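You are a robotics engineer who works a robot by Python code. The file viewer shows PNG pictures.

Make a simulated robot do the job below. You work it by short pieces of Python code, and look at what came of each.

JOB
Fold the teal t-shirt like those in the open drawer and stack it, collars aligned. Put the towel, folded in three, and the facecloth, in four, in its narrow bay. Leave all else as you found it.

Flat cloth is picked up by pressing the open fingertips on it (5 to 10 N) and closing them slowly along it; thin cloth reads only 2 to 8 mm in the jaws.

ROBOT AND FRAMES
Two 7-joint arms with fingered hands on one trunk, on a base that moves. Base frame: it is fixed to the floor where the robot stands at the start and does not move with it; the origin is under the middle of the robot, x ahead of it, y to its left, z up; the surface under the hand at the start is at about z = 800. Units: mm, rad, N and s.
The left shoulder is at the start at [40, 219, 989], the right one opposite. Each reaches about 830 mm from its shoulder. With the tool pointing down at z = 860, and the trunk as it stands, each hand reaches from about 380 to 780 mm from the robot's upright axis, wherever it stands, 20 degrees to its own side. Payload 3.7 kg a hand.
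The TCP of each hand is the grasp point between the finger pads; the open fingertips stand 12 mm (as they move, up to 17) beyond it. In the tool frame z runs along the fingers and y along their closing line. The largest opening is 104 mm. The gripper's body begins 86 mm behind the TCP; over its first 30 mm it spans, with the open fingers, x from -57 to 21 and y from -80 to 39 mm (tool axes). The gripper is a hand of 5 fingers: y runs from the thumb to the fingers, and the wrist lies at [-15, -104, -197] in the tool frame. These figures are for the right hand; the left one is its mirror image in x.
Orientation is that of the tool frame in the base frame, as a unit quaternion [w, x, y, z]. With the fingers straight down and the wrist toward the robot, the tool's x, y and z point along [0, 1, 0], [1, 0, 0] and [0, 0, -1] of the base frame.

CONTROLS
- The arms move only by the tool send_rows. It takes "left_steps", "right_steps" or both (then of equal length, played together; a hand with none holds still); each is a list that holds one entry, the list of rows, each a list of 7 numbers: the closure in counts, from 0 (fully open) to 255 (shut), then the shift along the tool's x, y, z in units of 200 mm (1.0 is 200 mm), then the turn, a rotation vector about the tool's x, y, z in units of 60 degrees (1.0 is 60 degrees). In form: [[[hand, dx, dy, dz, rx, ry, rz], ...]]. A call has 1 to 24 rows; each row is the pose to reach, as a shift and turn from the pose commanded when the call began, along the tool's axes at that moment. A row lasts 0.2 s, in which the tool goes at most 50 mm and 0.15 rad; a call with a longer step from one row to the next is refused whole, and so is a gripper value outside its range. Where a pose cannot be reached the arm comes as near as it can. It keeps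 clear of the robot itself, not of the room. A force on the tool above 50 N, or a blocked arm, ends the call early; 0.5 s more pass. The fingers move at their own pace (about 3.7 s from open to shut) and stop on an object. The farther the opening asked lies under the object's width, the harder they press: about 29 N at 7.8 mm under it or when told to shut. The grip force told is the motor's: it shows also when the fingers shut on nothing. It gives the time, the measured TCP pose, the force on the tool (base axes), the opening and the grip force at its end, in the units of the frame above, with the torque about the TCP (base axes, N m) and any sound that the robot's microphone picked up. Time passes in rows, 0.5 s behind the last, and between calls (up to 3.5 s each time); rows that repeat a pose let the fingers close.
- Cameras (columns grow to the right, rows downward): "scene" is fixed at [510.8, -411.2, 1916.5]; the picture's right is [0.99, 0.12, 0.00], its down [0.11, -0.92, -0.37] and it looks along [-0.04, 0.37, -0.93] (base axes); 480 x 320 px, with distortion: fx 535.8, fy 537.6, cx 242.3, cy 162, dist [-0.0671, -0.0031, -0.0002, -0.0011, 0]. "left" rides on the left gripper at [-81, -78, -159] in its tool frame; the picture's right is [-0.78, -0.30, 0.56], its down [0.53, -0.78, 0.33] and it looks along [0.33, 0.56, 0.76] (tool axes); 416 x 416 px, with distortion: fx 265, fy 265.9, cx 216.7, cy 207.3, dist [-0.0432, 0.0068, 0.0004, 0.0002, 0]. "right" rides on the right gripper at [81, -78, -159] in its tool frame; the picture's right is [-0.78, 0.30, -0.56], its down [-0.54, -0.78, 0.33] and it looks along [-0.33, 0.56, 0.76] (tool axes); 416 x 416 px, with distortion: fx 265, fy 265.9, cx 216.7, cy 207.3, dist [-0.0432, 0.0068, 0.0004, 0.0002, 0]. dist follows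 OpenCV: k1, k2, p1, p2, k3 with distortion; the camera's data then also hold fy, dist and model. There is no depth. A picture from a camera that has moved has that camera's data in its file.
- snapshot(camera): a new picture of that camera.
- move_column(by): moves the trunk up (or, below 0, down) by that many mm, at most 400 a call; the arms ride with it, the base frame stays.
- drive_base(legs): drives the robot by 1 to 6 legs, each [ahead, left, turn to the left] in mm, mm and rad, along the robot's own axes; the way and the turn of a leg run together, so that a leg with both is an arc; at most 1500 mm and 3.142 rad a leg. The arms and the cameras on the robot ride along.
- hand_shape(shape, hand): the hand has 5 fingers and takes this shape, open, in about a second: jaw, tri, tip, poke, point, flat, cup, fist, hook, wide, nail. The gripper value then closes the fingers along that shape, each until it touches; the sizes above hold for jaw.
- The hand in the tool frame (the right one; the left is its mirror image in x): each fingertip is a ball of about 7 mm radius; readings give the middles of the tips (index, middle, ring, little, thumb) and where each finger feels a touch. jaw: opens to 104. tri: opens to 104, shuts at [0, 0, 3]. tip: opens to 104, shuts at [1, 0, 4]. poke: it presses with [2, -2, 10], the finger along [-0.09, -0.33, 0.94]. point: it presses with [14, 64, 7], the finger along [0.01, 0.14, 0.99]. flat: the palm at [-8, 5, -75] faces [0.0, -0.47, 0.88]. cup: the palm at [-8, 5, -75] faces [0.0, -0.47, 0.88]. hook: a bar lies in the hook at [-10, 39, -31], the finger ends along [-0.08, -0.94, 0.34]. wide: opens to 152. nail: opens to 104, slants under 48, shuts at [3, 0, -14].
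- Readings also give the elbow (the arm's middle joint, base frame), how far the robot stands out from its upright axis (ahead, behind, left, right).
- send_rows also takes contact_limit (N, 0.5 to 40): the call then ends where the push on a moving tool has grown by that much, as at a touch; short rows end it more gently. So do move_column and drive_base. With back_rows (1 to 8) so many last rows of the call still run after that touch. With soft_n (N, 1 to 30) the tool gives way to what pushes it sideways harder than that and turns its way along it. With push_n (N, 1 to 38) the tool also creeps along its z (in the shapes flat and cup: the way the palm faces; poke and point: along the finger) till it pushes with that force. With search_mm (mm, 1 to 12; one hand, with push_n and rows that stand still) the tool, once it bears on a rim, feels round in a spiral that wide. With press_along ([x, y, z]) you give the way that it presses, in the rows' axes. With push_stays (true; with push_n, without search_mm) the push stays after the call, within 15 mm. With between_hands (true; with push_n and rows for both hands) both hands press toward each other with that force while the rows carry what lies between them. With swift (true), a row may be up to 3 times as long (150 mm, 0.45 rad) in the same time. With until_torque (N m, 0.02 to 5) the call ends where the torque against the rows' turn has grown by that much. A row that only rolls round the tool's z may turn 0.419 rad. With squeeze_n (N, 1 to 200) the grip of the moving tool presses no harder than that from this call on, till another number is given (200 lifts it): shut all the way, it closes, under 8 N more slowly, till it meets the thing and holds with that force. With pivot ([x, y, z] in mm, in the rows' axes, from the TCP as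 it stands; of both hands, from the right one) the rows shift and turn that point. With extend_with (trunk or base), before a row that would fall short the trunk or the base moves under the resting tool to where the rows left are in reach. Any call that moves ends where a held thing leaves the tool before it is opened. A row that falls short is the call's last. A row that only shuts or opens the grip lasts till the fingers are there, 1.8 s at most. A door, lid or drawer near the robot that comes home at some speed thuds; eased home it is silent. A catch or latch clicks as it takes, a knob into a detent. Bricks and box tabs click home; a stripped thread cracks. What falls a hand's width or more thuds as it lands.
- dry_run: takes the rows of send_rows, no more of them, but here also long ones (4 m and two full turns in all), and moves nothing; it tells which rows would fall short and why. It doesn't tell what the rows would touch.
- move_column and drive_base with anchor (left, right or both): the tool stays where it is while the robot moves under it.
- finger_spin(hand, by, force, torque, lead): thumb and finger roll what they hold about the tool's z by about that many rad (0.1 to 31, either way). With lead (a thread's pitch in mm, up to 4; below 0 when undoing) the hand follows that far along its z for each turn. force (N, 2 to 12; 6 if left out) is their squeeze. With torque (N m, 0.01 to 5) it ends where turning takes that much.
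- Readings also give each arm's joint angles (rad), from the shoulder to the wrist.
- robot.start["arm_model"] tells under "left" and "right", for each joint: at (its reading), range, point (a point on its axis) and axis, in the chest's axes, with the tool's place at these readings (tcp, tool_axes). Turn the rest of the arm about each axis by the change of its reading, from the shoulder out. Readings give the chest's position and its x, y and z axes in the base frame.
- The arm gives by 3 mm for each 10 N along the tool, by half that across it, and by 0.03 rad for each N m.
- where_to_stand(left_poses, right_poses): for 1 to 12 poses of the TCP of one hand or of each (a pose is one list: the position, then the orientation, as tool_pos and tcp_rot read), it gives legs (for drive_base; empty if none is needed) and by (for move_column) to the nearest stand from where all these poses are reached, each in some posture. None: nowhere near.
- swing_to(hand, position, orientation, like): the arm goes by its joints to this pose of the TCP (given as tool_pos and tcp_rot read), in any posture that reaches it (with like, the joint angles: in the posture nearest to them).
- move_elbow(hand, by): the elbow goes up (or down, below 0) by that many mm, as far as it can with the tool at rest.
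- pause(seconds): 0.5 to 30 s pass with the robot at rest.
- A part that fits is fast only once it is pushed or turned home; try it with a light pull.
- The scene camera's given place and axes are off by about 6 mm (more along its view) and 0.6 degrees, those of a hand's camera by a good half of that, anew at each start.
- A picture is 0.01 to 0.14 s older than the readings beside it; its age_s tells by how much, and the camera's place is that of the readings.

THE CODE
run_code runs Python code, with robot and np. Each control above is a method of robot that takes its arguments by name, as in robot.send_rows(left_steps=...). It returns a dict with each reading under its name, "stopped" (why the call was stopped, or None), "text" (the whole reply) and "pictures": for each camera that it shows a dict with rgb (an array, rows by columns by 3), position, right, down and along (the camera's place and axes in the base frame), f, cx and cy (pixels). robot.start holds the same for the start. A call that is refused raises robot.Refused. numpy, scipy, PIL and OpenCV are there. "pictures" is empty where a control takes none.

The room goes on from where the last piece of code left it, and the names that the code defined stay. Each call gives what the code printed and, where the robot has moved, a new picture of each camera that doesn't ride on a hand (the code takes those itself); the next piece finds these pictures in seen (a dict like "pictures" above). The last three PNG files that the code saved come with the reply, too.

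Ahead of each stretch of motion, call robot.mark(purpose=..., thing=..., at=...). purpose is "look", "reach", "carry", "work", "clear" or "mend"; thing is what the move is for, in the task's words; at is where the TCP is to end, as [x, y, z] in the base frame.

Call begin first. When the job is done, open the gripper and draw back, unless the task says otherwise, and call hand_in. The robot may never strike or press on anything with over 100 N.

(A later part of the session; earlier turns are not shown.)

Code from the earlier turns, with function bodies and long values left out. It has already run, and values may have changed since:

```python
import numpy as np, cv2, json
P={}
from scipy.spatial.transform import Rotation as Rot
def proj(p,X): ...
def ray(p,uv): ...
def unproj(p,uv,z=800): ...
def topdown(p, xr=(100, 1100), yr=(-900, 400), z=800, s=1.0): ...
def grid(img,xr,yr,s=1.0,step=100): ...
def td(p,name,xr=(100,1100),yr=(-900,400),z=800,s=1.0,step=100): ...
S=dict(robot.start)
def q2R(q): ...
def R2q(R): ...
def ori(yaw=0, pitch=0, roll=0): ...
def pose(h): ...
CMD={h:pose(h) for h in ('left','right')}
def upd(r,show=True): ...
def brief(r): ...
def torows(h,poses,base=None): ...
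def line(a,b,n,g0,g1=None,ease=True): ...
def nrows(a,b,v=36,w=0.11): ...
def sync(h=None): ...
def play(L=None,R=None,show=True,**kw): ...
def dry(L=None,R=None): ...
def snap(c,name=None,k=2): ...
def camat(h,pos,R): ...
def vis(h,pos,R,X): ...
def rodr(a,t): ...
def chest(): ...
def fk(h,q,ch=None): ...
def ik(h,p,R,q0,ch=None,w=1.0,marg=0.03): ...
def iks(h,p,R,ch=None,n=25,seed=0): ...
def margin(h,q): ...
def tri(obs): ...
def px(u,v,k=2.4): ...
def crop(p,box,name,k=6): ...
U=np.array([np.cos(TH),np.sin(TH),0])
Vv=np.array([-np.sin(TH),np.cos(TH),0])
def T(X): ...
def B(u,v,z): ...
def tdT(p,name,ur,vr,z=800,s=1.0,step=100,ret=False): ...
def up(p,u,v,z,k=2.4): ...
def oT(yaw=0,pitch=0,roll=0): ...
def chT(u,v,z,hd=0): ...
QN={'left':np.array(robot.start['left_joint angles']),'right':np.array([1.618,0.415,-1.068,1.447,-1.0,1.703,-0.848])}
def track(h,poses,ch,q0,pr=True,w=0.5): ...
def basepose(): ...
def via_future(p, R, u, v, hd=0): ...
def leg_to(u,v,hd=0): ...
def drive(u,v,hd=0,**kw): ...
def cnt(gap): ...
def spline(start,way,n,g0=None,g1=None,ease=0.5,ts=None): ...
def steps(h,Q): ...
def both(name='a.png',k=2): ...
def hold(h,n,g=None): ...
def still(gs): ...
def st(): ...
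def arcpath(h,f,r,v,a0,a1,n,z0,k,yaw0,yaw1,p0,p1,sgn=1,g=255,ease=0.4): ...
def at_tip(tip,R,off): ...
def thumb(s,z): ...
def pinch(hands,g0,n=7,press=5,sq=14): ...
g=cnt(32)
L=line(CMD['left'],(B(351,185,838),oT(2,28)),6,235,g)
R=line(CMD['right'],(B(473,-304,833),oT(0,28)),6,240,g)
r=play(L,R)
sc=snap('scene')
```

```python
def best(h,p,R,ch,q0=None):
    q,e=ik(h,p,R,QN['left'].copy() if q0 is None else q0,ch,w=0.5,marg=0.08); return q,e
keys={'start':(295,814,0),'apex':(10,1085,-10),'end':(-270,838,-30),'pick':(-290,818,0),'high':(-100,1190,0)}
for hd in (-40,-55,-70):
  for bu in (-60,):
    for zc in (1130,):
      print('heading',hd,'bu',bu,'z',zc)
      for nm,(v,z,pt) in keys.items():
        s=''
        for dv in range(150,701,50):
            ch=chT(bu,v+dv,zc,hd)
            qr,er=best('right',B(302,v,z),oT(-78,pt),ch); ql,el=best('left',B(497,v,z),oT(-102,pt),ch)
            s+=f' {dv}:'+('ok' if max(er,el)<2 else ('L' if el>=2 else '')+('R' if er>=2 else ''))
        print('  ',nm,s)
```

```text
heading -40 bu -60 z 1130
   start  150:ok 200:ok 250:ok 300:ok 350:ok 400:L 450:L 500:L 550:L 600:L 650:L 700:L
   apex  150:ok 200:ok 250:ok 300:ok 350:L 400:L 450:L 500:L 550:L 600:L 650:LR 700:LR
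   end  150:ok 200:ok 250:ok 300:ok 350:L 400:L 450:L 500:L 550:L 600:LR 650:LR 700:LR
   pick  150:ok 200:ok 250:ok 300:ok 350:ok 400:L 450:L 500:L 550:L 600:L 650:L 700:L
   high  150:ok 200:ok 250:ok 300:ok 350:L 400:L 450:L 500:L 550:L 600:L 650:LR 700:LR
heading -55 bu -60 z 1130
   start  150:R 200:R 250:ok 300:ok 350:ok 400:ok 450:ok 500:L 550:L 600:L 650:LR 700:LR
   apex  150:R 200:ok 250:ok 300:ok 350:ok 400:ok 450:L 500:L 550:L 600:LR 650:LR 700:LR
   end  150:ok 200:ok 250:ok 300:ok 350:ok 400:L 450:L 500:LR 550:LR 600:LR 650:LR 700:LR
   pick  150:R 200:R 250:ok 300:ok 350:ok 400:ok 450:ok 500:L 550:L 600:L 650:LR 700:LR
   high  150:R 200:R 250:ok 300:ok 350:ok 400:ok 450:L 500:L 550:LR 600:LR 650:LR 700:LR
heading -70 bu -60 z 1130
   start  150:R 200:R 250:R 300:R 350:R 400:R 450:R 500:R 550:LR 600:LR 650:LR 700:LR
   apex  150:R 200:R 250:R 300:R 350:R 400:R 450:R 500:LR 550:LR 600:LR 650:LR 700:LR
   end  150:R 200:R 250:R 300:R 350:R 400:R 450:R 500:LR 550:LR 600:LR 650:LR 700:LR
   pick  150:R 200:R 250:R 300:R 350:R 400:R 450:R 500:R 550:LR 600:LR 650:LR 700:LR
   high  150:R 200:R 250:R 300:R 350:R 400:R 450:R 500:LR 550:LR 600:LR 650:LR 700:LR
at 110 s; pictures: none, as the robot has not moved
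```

```python
def segd(a,b,c,d):
    t=np.linspace(0,1,12)[:,None]; A=a+(b-a)*t; C=c+(d-c)*t
    return np.linalg.norm(A[:,None]-C[None],axis=2).min()
def caps(h,q,ch):
    a,Bm,pts=fk(h,q,ch); s=1 if h=='right' else -1
    cam=a+Bm@np.array([81*s,-78,-159]); palm=a+Bm@np.array([-17*s,-15,-90])
    return [(pts[1],pts[3],50),(pts[3],pts[5],42),(pts[5],palm,45),(palm,a+Bm@np.array([-15*s,0,-10]),35),(cam,cam,22)]
def clear(ql,qr,ch):
    A=caps('left',ql,ch); C=caps('right',qr,ch)
    m=min(segd(a,b,c,d)-r-s for a,b,r in A for c,d,s in C)
    c0,Cm=ch; bd=999
    for a,b,r in A[1:]+C[1:]:
        for t in np.linspace(0,1,6):
            p=Cm.T@(a+(b-a)*t-c0); d=np.maximum(np.abs(p-np.array([20,0,-80]))-np.array([140,140,220]),0); bd=min(bd,np.linalg.norm(d)-r)
    return m,bd
for hd,bu in ((-15,-70),(-30,-60),(-42,-50)):
      zc=1130
      print('heading',hd,'bu',bu,'z',zc)
      for nm,(v,z,pt) in list(keys.items())[:3]:
        s=''
        for dv in range(-200,451,50):
            ch=chT(bu,v+dv,zc,hd)
            qr,er=best('right',B(302,v,z),oT(-78,pt),ch); ql,el=best('left',B(497,v,z),oT(-102,pt),ch)
            s+=f' {dv}:'+('%d/%d'%clear(ql,qr,ch) if max(er,el)<2 else ('L' if el>=2 else '')+('R' if er>=2 else ''))
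        print('  ',nm,s)
```

```text
heading -15 bu -70 z 1130
   start  -200:R -150:R -100:R -50:R 0:25/99 50:24/106 100:24/119 150:24/132 200:24/138 250:L 300:L 350:L 400:L 450:L
   apex  -200:R -150:R -100:R -50:R 0:12/96 50:12/110 100:12/119 150:12/125 200:L 250:L 300:L 350:L 400:L 450:L
   end  -200:R -150:R -100:-12/103 -50:-12/119 0:-12/129 50:-12/137 100:-12/142 150:-12/133 200:L 250:L 300:L 350:L 400:L 450:L
heading -30 bu -60 z 1130
   start  -200:R -150:R -100:R -50:R 0:R 50:R 100:24/79 150:24/102 200:24/127 250:24/147 300:24/153 350:L 400:L 450:L
   apex  -200:R -150:R -100:R -50:R 0:R 50:12/84 100:12/104 150:12/118 200:12/130 250:12/143 300:L 350:L 400:L 450:L
   end  -200:R -150:R -100:R -50:R 0:-12/104 50:-12/119 100:-12/128 150:-12/138 200:-12/150 250:-12/142 300:L 350:L 400:L 450:L
heading -42 bu -50 z 1130
   start  -200:R -150:R -100:R -50:R 0:R 50:R 100:R 150:24/68 200:24/97 250:24/130 300:24/140 350:24/144 400:24/156 450:L
   apex  -200:R -150:R -100:R -50:R 0:R 50:R 100:12/70 150:12/95 200:12/122 250:12/135 300:12/150 350:12/166 400:L 450:L
   end  -200:R -150:R -100:R -50:R 0:R 50:-12/92 100:-12/109 150:-12/119 200:-12/130 250:-12/147 300:-12/161 350:L 400:L 450:L
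at 110 s; pictures: none, as the robot has not moved
```

```python
c1=camat('left',(263.6,118.3,871.5),oT(-12)); c2=camat('left',(101.0,128.9,840.5),oT(-10,-0.5)); c3=camat('left',(306.6,106.2,986.3),oT(0,-3))
print('foot end',T(tri([(c1,px(612,692,2)),(c2,px(545,607,2))])[0]),tri([(c1,px(612,692,2)),(c2,px(545,607,2))])[1])
print('cross',T(tri([(c1,px(575,685,2)),(c2,px(485,588,2))])[0]))
for z in (0,400,700): print(z,up(c1,612,692,z,2),up(c1,440,750,z,2),up(c2,545,607,z,2),up(c2,255,600,z,2))
sc=snap('scene','a.png',3)
print(T(basepose()[0]))
```

```text
foot end [261.48 388.46  -4.91] [3.1, 3.1]
cross [262.14 352.19 279.56]
0 [261.37 383.86   0.  ] [359.25 752.31   0.  ] [259.92 390.09   0.  ] [ 740.93 1095.6    -0.  ]
400 [220.23 267.61 400.  ] [280.11 493.04 400.  ] [154.47 263.29 400.  ] [443.11 686.65 400.  ]
700 [189.37 180.42 700.  ] [220.76 298.59 700.  ] [ 75.38 168.19 700.  ] [219.74 379.93 700.  ]
[-165.83  -63.88    0.  ]
at 110 s; pictures: a.png
```

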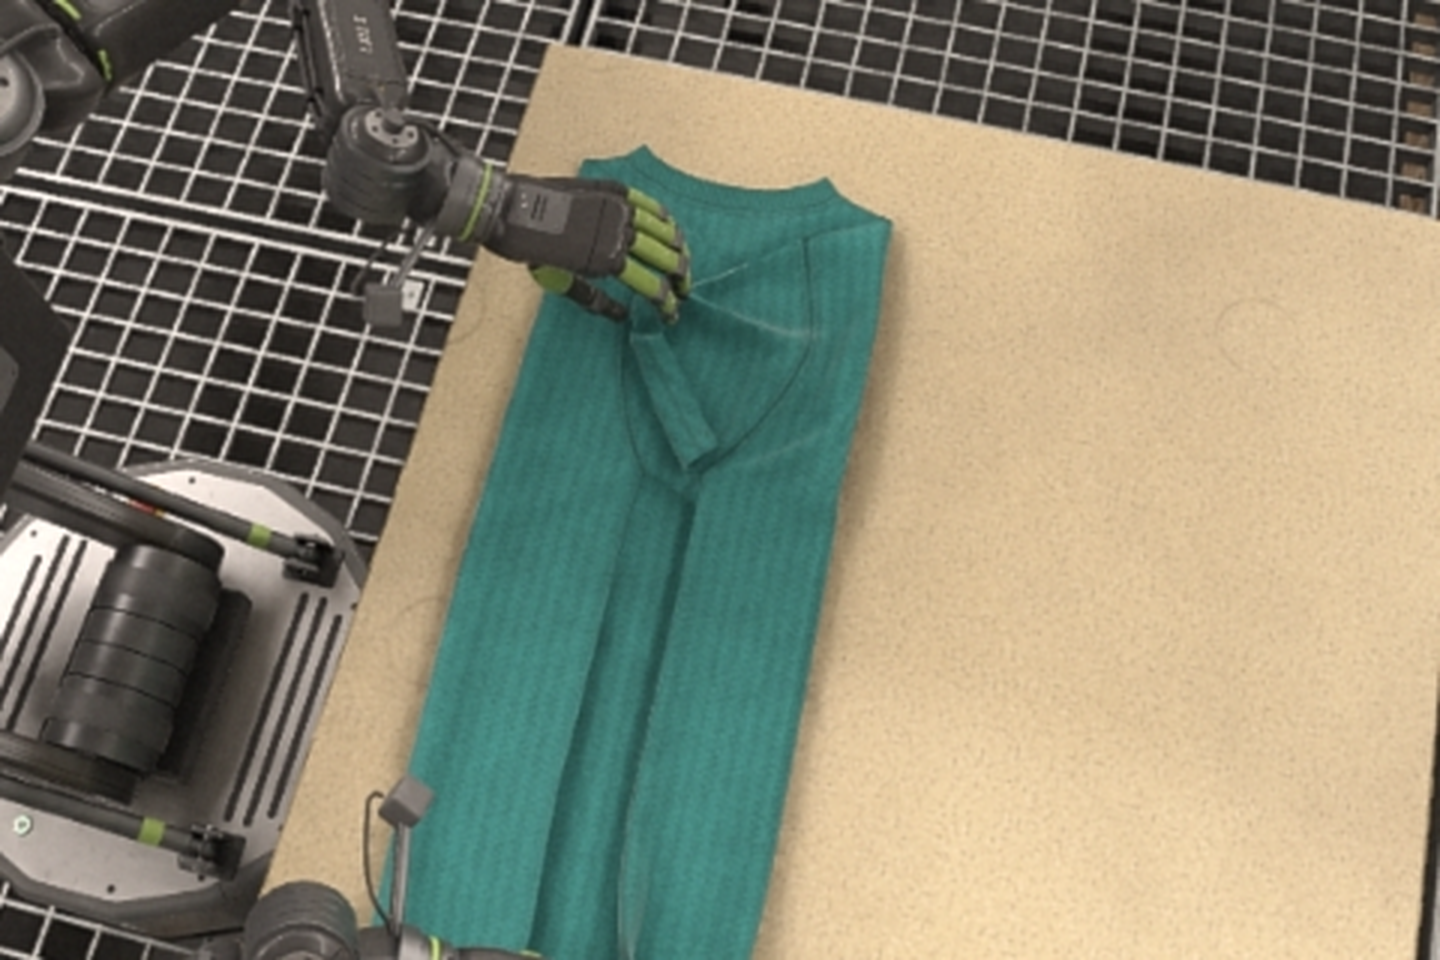

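```python
def oF(yaw,tilt): # tilt about the table's u axis; tilt>0: wrist leads toward -v
    return Rot.from_rotvec(U*np.radians(tilt))*oT(yaw)
print(oF(-90,30).apply([0,0,1])@Vv)
keys={'start':(295,814,0),'apex':(10,1085,10),'end':(-270,838,30)}
for hd,bu,yr,yl in ((-15,-110,-78,-102),(-30,-110,-78,-102),(-45,-110,-78,-102),(0,-110,90,-90),(0,-110,70,-70)):
      zc=1100
      print('heading',hd,'bu',bu,'z',zc,yr)
      for nm,(v,z,pt) in keys.items():
        s=''
        for dv in range(-350,401,50):
            ch=chT(bu,v+dv,zc,hd)
            qr,er=best('right',B(302,v,z),oF(yr,pt),ch); ql,el=best('left',B(494,v,z),oF(yl,pt),ch)
            if max(er,el)<2: s+=f' {dv}:'+'%d/%d'%clear(ql,qr,ch)
        print('  ',nm,s)
```

```text
0.4999999999999999
heading -15 bu -110 z 1100 -78
   start  50:21/144 100:21/154 150:21/151
   apex  0:14/87 50:0/104
   end  -100:21/108 -50:21/123 0:21/137 50:19/144
heading -30 bu -110 z 1100 -78
   start  100:21/124 150:21/142 200:21/153 250:21/160
   apex  100:21/97 150:21/112
   end  0:21/105 50:21/116 100:21/127 150:21/140
heading -45 bu -110 z 1100 -78
   start  200:22/118 250:21/121 300:21/129 350:21/140
   apex  200:21/106 250:21/120
   end  100:21/112 150:21/126 200:21/138 250:21/142
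heading 0 bu -110 z 1100 90
   start  -250:63/113 -200:77/125 -150:82/142 -100:82/148 -50:82/148 0:82/148 50:82/140
   apex  -150:29/148
   end  -350:67/98 -300:75/99 -250:82/101 -200:82/115 -150:82/124 -100:82/141 -50:82/145
heading 0 bu -110 z 1100 70
   start  -250:56/121 -200:56/127 -150:56/127 -100:56/127 -50:56/127 0:56/127 50:56/127 100:56/127 150:55/127
   apex  -300:9/127 -250:33/131 -200:52/127 -150:56/127 -100:56/127 -50:56/127 0:56/127 50:55/119
   end  -350:56/99 -300:56/111 -250:56/126 -200:56/127 -150:56/127 -100:56/127 -50:56/127 0:56/127
at 110 s; pictures: none, as the robot has not moved
```

```python
keys={'start':(295,814,0),'q':(150,960,5),'apex':(10,1085,10),'q3':(-130,960,22),'end':(-270,838,30)}
for hd,bu,yr,yl,zc in ((0,-45,76,-76,1100),(0,-45,76,-76,1170)):
      print('heading',hd,'bu',bu,'z',zc,yr)
      for nm,(v,z,pt) in keys.items():
        s=''
        for dv in range(-350,301,50):
            ch=chT(bu,v+dv,zc,hd)
            qr,er=best('right',B(302,v,z),oF(yr,pt),ch); ql,el=best('left',B(494,v,z),oF(yl,pt),ch)
            if max(er,el)<2: s+=f' {dv}:'+'%d/%d'%clear(ql,qr,ch)
        print('  ',nm,s)
```

```text
heading 0 bu -45 z 1100 76
   start  -300:63/114 -250:63/82 -200:63/67 -150:63/67 -100:63/67 -50:63/67 0:63/67 50:63/67 100:63/68 150:63/89 200:63/120
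   q  -300:63/105 -250:63/76 -200:63/67 -150:63/67 -100:63/67 -50:63/67 0:63/67 50:63/67 100:63/72 150:63/97 200:63/130
   apex  -300:43/96 -250:62/71 -200:63/67 -150:63/67 -100:63/67 -50:63/67 0:63/67 50:63/67 100:63/77 150:62/106
   q3  -350:51/111 -300:63/79 -250:63/67 -200:63/67 -150:63/67 -100:63/67 -50:63/67 0:63/67 50:63/70 100:63/92
   end  -350:63/99 -300:63/73 -250:63/67 -200:63/67 -150:63/67 -100:63/67 -50:63/67 0:63/67 50:63/75 100:63/103
heading 0 bu -45 z 1170 76
   start  -250:63/82 -200:63/67 -150:63/67 -100:63/67 -50:63/67 0:63/67 50:63/67 100:63/68 150:63/89 200:63/116
   q  -300:63/105 -250:63/76 -200:63/67 -150:63/67 -100:63/67 -50:63/67 0:63/67 50:63/67 100:63/72 150:63/97 200:63/129
   apex  -300:53/96 -250:63/71 -200:63/67 -150:63/67 -100:63/67 -50:63/67 0:63/67 50:63/67 100:63/77 150:63/106
   q3  -350:63/111 -300:63/79 -250:63/67 -200:63/67 -150:63/67 -100:63/67 -50:63/67 0:63/67 50:63/70 100:63/92
   end  -350:63/87 -300:63/73 -250:63/67 -200:63/67 -150:63/67 -100:63/67 -50:63/67 0:63/67 50:63/75 100:63/103
at 110 s; pictures: none, as the robot has not moved
```

```python
robot.mark(purpose='work',thing='teal t-shirt: brush the far hem corner and cuff flat',at=[float(x) for x in B(300,135,860)])
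g=cnt(32)
L=spline(CMD['left'],[(B(385,178,846),oT(8,8)),(B(382,170,831),oT(10,-2)),(B(310,135,830),oT(10,-4)),(B(300,140,862),oT(0,0))],20,g,ts=[0,0.27,0.42,0.82,1],ease=0.2)
R=spline(CMD['right'],[(B(482,-300,834),oT(0,8)),(B(478,-298,824),oT(0,-2)),(B(402,-298,824),oT(0,-4)),(B(385,-285,862),oT(10,0))],20,g,ts=[0,0.27,0.42,0.82,1],ease=0.2)
print(steps('left',L),steps('right',R))
r=play(L,R); st()
both(); sc=snap('scene'); tdT(sc,'b.png',(150,700),(-350,450),s=1.4,step=50); tdT(P['right'],'c.png',(250,650),(-450,-50),z=805,s=2,step=50)
```

```text
(np.float64(14.5), 0.069) (np.float64(13.4), 0.066)
t 114.9 stopped: None base [-172.0, -44.7, -0.117] chest [-169.4, -45.7, 990.2]
  left [313.4, 105.0, 862.8] z [-0.01  0.   -1.  ] y [ 0.99 -0.11 -0.01] F [0.0, -0.1, -0.2] gap 32.5 gf 0.1 elb [122.1, 383.9, 940.9]
  right [349.8, -327.3, 861.8] z [-0.    0.01 -1.  ] y [ 1.    0.06 -0.  ] F [0.3, -0.2, 0.5] gap 31.0 gf 0.1 elb [28.1, -524.8, 970.0]
   ["left joints allow a turn about the tool's z of: [3.665, -2.443]", "right joints allow a turn about the tool's z of: [2.618, -2.094]"]
left T [299.5 139.8 862.8] F [0.0, -0.1, -0.2] gap 32.5 gf 0.1
right T [ 384.6 -285.6  861.8] F [0.3, -0.2, 0.5] gap 31.0 gf 0.1
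at 115 s; pictures: scene, a.png, b.png, c.png
```

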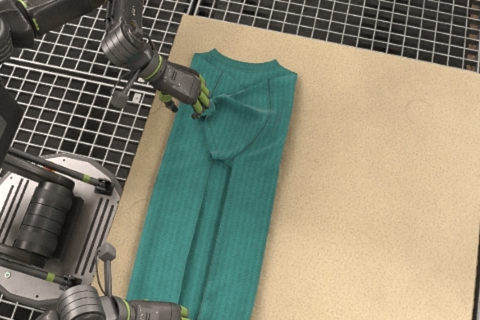

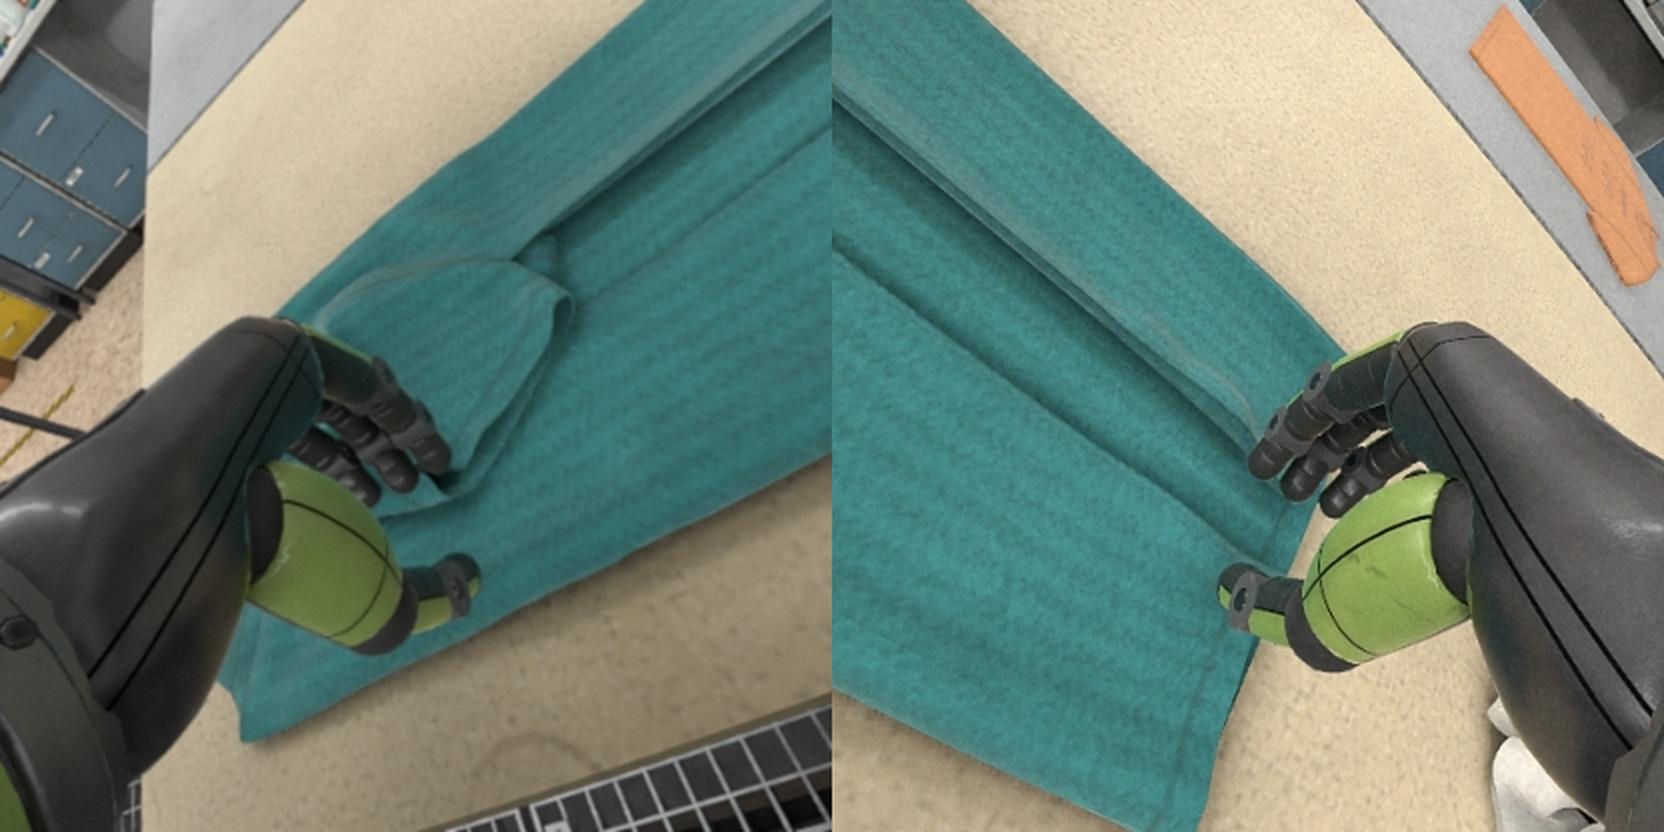

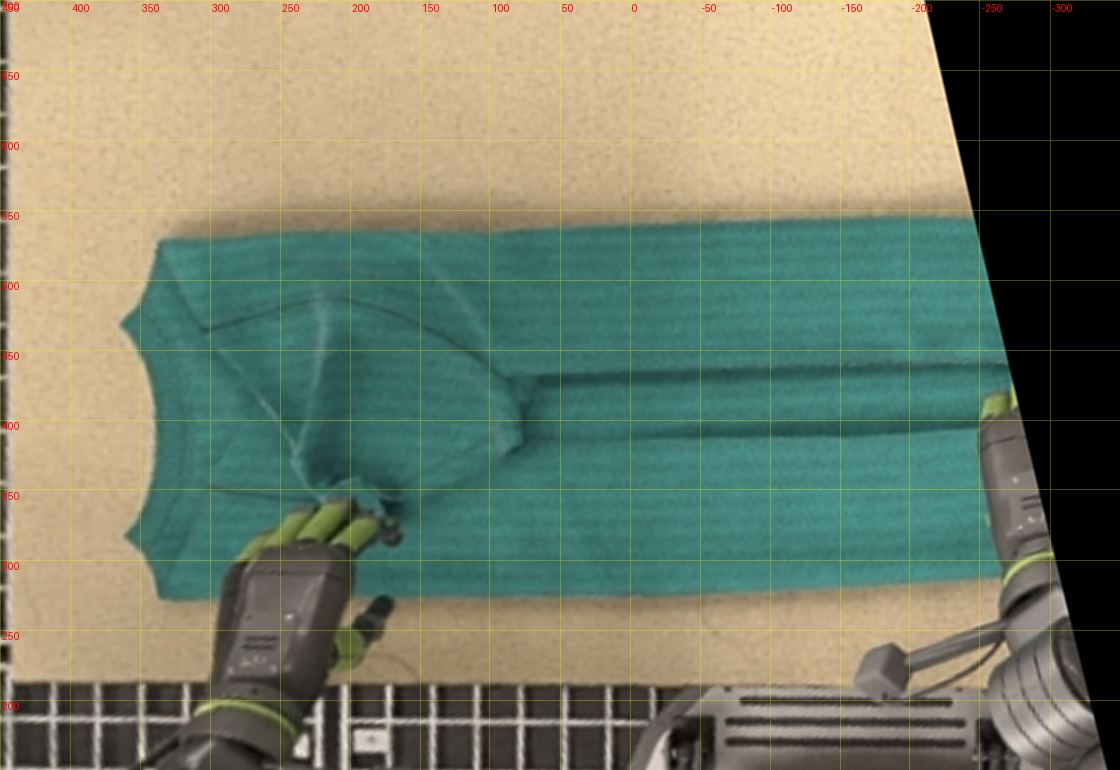

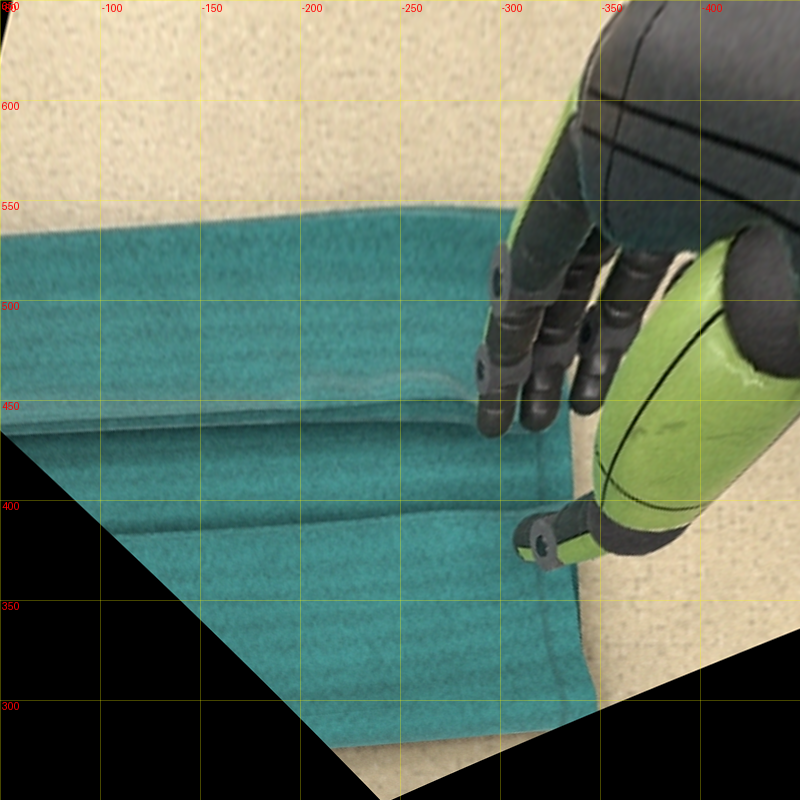

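```python
robot.mark(purpose='reach',thing='shoulders of the teal t-shirt',at=[float(x) for x in B(492,292,870)])
r=upd(robot.move_column(by=110)); sync()
r=drive(-48,45)
g=cnt(44)
L=line(CMD['left'],(B(490,292,872),oT(-76)),18,cnt(32),g); R=spline(CMD['right'],[(B(370,50,940),oT(45)),(B(297,290,872),oT(76))],18,cnt(32),g)
print(steps('left',L),steps('right',R)); dry(L,R); st()
```

```text
t 116.7 stopped: None base [-172.0, -44.7, -0.117] chest [-168.7, -45.9, 1101.0]
  left [313.4, 104.7, 971.1] z [-0.01  0.   -1.  ] y [ 0.99 -0.11 -0.01] F [0.0, 0.1, 0.0] gap 32.5 gf 0.0 elb [122.2, 383.9, 1050.1]
  right [349.9, -327.2, 971.0] z [-0.    0.01 -1.  ] y [ 1.    0.06 -0.  ] F [0.1, 0.0, 0.6] gap 31.0 gf 0.1 elb [28.1, -526.0, 1081.1]
leg [117.64 109.09   0.  ]
t 118.7 stopped: None base [-42.6, 46.0, -0.109] chest [-39.1, 45.8, 1101.4]
  left [442.8, 196.7, 972.1] z [-0.01  0.   -1.  ] y [ 0.99 -0.11 -0.01] F [-0.3, -0.2, 0.2] gap 32.5 gf 0.0 elb [250.8, 476.0, 1050.8]
  right [479.8, -234.8, 971.5] z [-0.  0. -1.] y [ 1.    0.06 -0.  ] F [-0.3, -0.3, 0.5] gap 31.0 gf 0.2 elb [157.9, -434.2, 1081.1]
base T [-47.53  40.88   0.  ] 0.2547600330740272
(np.float64(9.4), 0.095) (np.float64(36.7), 0.085)
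every row is in reach
left fingertips at the last pose, as now bent (base frame): [[517.0, 211.0, 868.0], [534.0, 213.0, 868.0], [551.0, 214.0, 872.0], [566.0, 214.0, 884.0], [518.0, 258.0, 868.0]]
right fingertips at the last pose, as now bent (base frame): [[330.0, 278.0, 868.0], [346.0, 272.0, 868.0], [362.0, 266.0, 872.0], [377.0, 264.0, 884.0], [319.0, 232.0, 869.0]]
left T [417.69 245.56 972.1 ] F [-0.3, -0.2, 0.2] gap 32.5 gf 0.0
right T [ 503.3  -178.98  971.5 ] F [-0.3, -0.3, 0.5] gap 31.0 gf 0.2
at 119 s; pictures: scene
```

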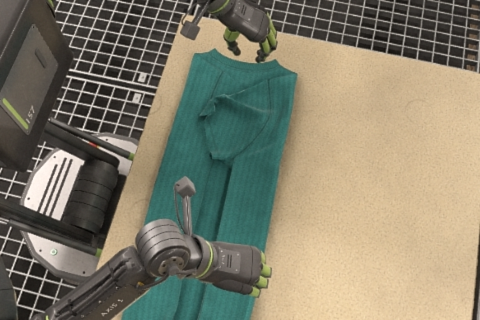

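```python
SCs=snap('scene')
r=play(L,R); st(); print(S['left_joint angles'],S['right_joint angles'])
pl,pr=both(); tdT(pl,'b.png',(220,600),(100,450),z=805,s=2.5,step=50); tdT(pr,'c.png',(200,580),(100,450),z=805,s=2.5,step=50)
```

```text
t 123.3 stopped: None base [-42.7, 46.1, -0.109] chest [-38.7, 48.3, 1101.3]
  left [521.0, 235.0, 871.4] z [-0. -0. -1.] y [ 0.13 -0.99  0.  ] F [-0.1, -0.2, -0.1] gap 44.1 gf 0.0 elb [257.0, 454.9, 1010.9]
  right [327.8, 254.5, 871.9] z [ 0. -0. -1.] y [0.35 0.94 0.  ] F [0.2, -0.2, 0.6] gap 43.2 gf 0.0 elb [286.0, -142.9, 1059.0]
   ["left joints allow a turn about the tool's z of: [1.92, -3.84]", "right joints allow a turn about the tool's z of: [1.047, -1.047]"]
left T [491.05 292.47 871.4 ] F [-0.1, -0.2, -0.1] gap 44.1 gf 0.0
right T [296.88 289.97 871.9 ] F [0.2, -0.2, 0.6] gap 43.2 gf 0.0
[1.108, 0.819, -0.892, 1.333, 1.709, -1.417, -0.942] [1.429, -0.155, -1.538, 1.55, 1.168, -1.025, 0.438]
at 123 s; pictures: scene, a.png, b.png, c.png
```

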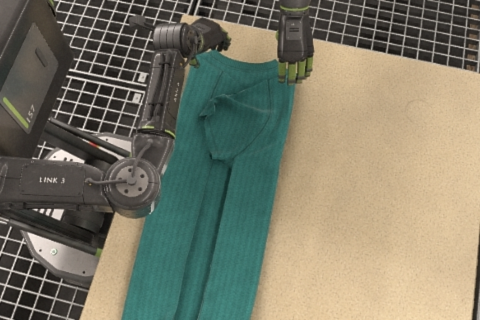

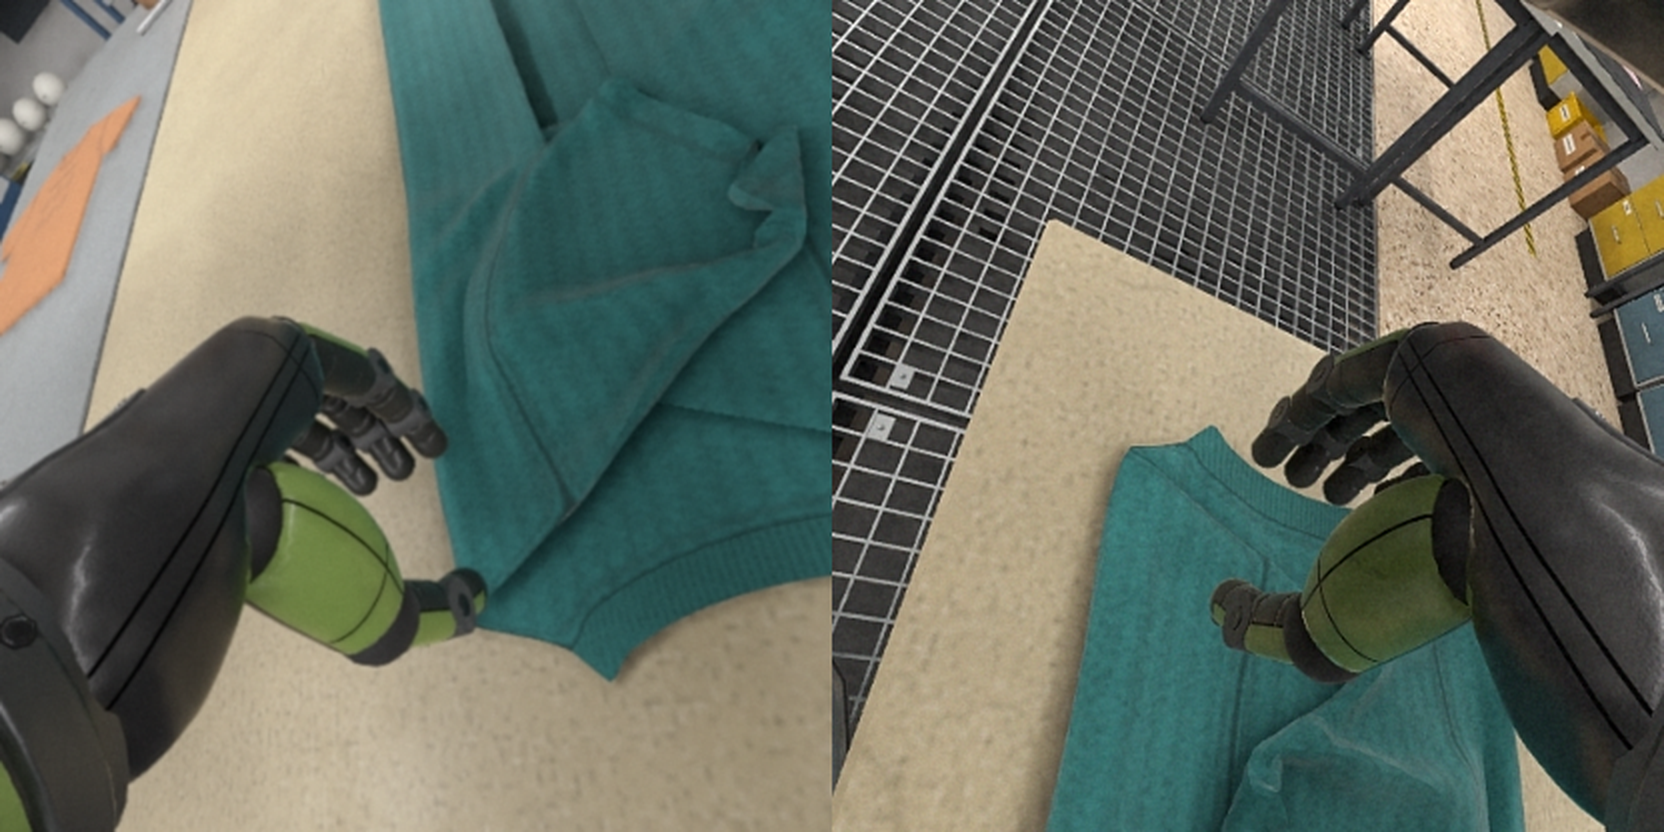

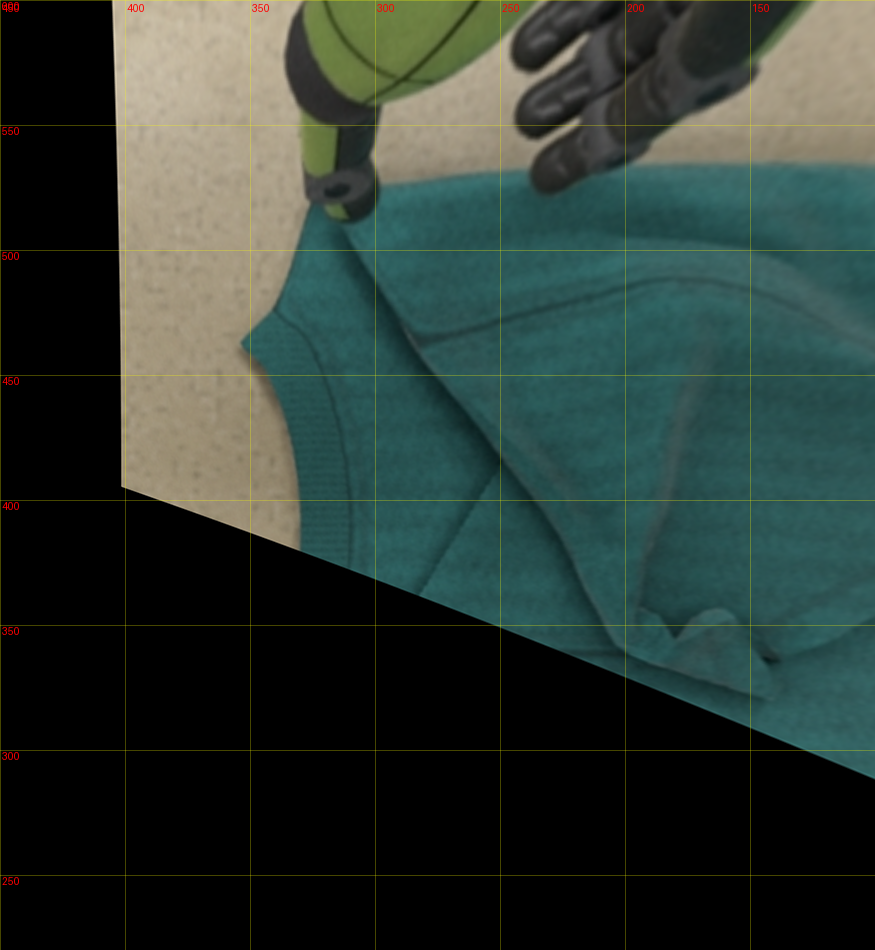

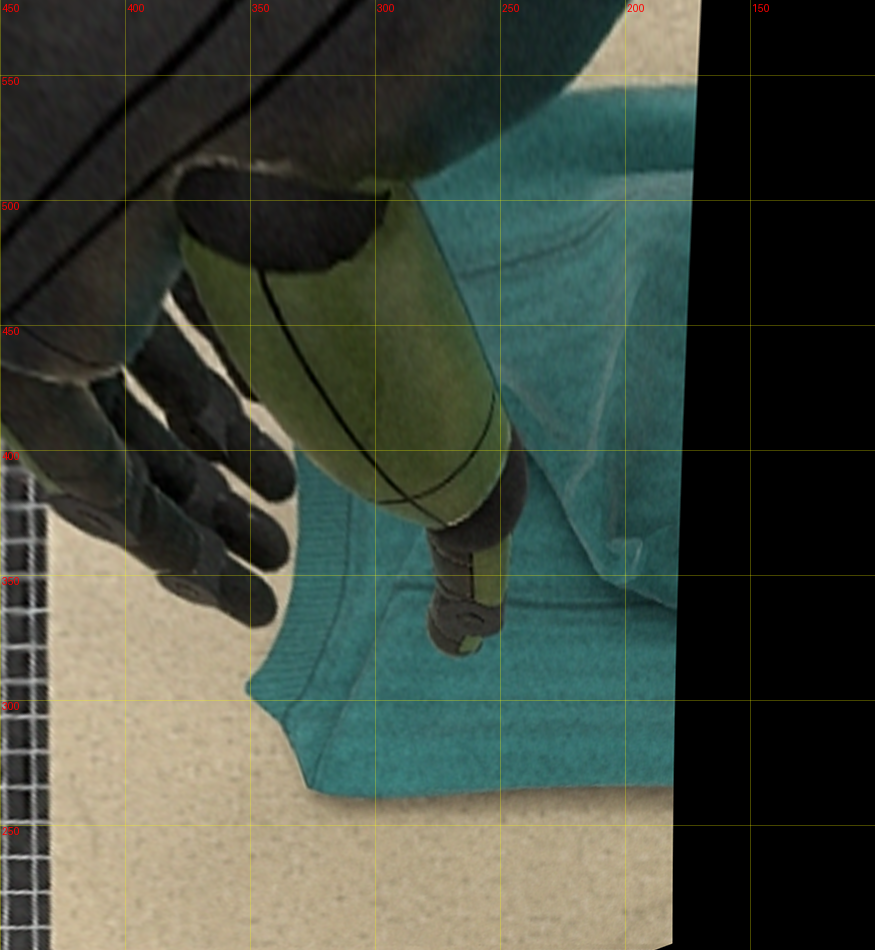

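```python
g=cnt(40)
L=line(CMD['left'],(B(497,296,819),oT(-78,3)),6,cnt(44),g); R=line(CMD['right'],(B(288,296,819),oT(78,-1.5)),6,cnt(44),g)
r=play(L,R,show=False)
if not r['stopped']: pinch(['left','right'],g,n=8,press=5,sq=16)
both(); sc=snap('scene'); tdT(sc,'b.png',(150,700),(-350,450),s=1.4,step=50)
```

```text
stopped None
left T [497.68 294.33 812.9 ] F [-0.8, -1.4, 7.2] gap 11.2 gf 15.7
right T [287.55 295.95 812.7 ] F [-0.2, -1.1, 9.3] gap 11.2 gf 16.1
[[-6.0, 12.8, 3.3], [11.0, 13.1, 3.4], [27.2, 7.8, -0.1], [43.3, 11.1, -12.2], [-0.9, -4.1, -0.7]]
[[6.2, 10.8, 2.8], [-10.8, 12.4, 3.0], [-28.0, 9.1, 0.8], [-41.9, 10.5, -12.4], [0.6, -5.9, 0.8]]
at 131 s; pictures: scene, a.png, b.png
```

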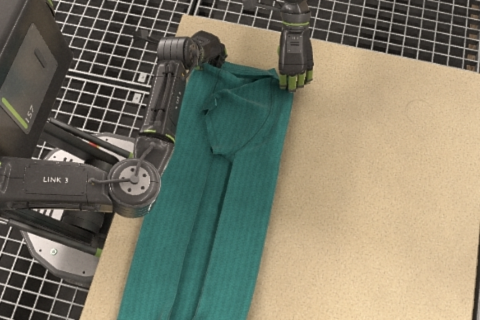

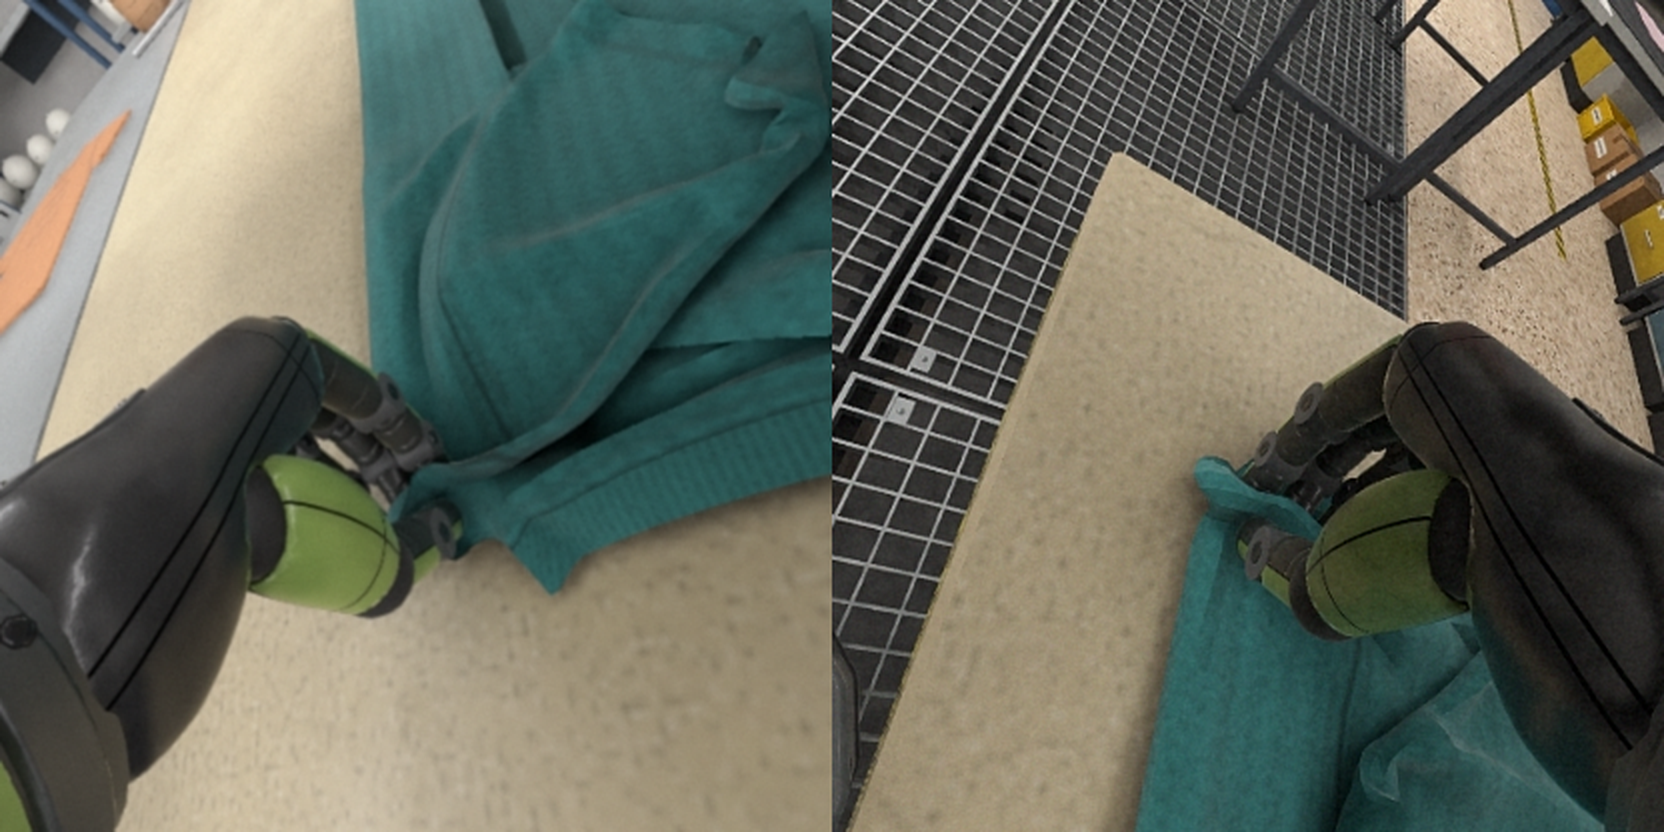

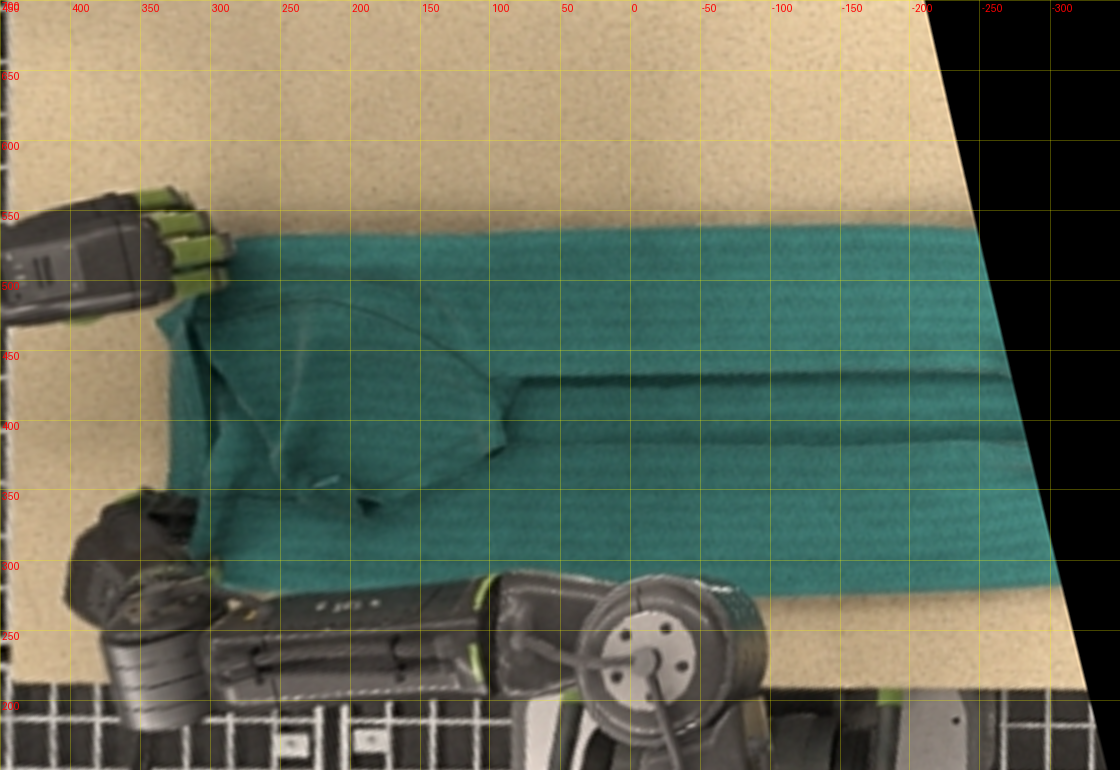

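```python
robot.mark(purpose='work',thing='teal t-shirt: fold the collar half over onto the hem',at=[float(x) for x in B(504,-263,842)])
way=[(272,866,0),(200,965,3),(100,1043,7),(16,1068,10)]
def hp(u,yaw,way,du0,du1): return [(B(u+du0+(du1-du0)*(i+1)/len(way),v,z),oF(yaw,t)) for i,(v,z,t) in enumerate(way)]
L=spline(CMD['left'],hp(497,-79,way,0,3),20,255); R=spline(CMD['right'],hp(288,79,way,0,5),20,255)
print(steps('left',L),steps('right',R)); r=dry(L,R)
if 'every row' in r['text']:
    r=play(L,R); st()
both(); sc=snap('scene','b.png',2.5)
```

```text
(np.float64(26.1), 0.017) (np.float64(26.0), 0.014)
every row is in reach
left fingertips at the last pose, as now bent (base frame): [[493.0, -54.0, 1060.0], [510.0, -53.0, 1060.0], [526.0, -47.0, 1065.0], [542.0, -51.0, 1076.0], [497.0, -38.0, 1066.0]]
right fingertips at the last pose, as now bent (base frame): [[292.0, -3.0, 1068.0], [308.0, -9.0, 1068.0], [323.0, -17.0, 1069.0], [337.0, -21.0, 1082.0], [292.0, -23.0, 1068.0]]
t 135.8 stopped: None base [-42.7, 46.1, -0.109] chest [-38.7, 45.0, 1102.0]
  left [498.6, -41.7, 1065.1] z [ 0.02  0.18 -0.98] y [ 0.08 -0.98 -0.18] F [-0.3, 0.1, -0.2] gap 6.5 gf 16.2 elb [337.0, 232.9, 1143.8]
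  right [294.1, -16.9, 1069.5] z [ 0.01  0.17 -0.99] y [0.3  0.94 0.16] F [0.7, 0.0, -0.2] gap 8.5 gf 16.3 elb [202.1, -397.1, 1106.0]
   ["left joints allow a turn about the tool's z of: [0.524, -2.443]", "right joints allow a turn about the tool's z of: [3.491, -2.967]"]
left T [ 500.12   15.01 1065.1 ] F [-0.3, 0.1, -0.2] gap 6.5 gf 16.2
right T [ 294.12   16.5  1069.5 ] F [0.7, 0.0, -0.2] gap 8.5 gf 16.3
at 136 s; pictures: scene, a.png, b.png
```

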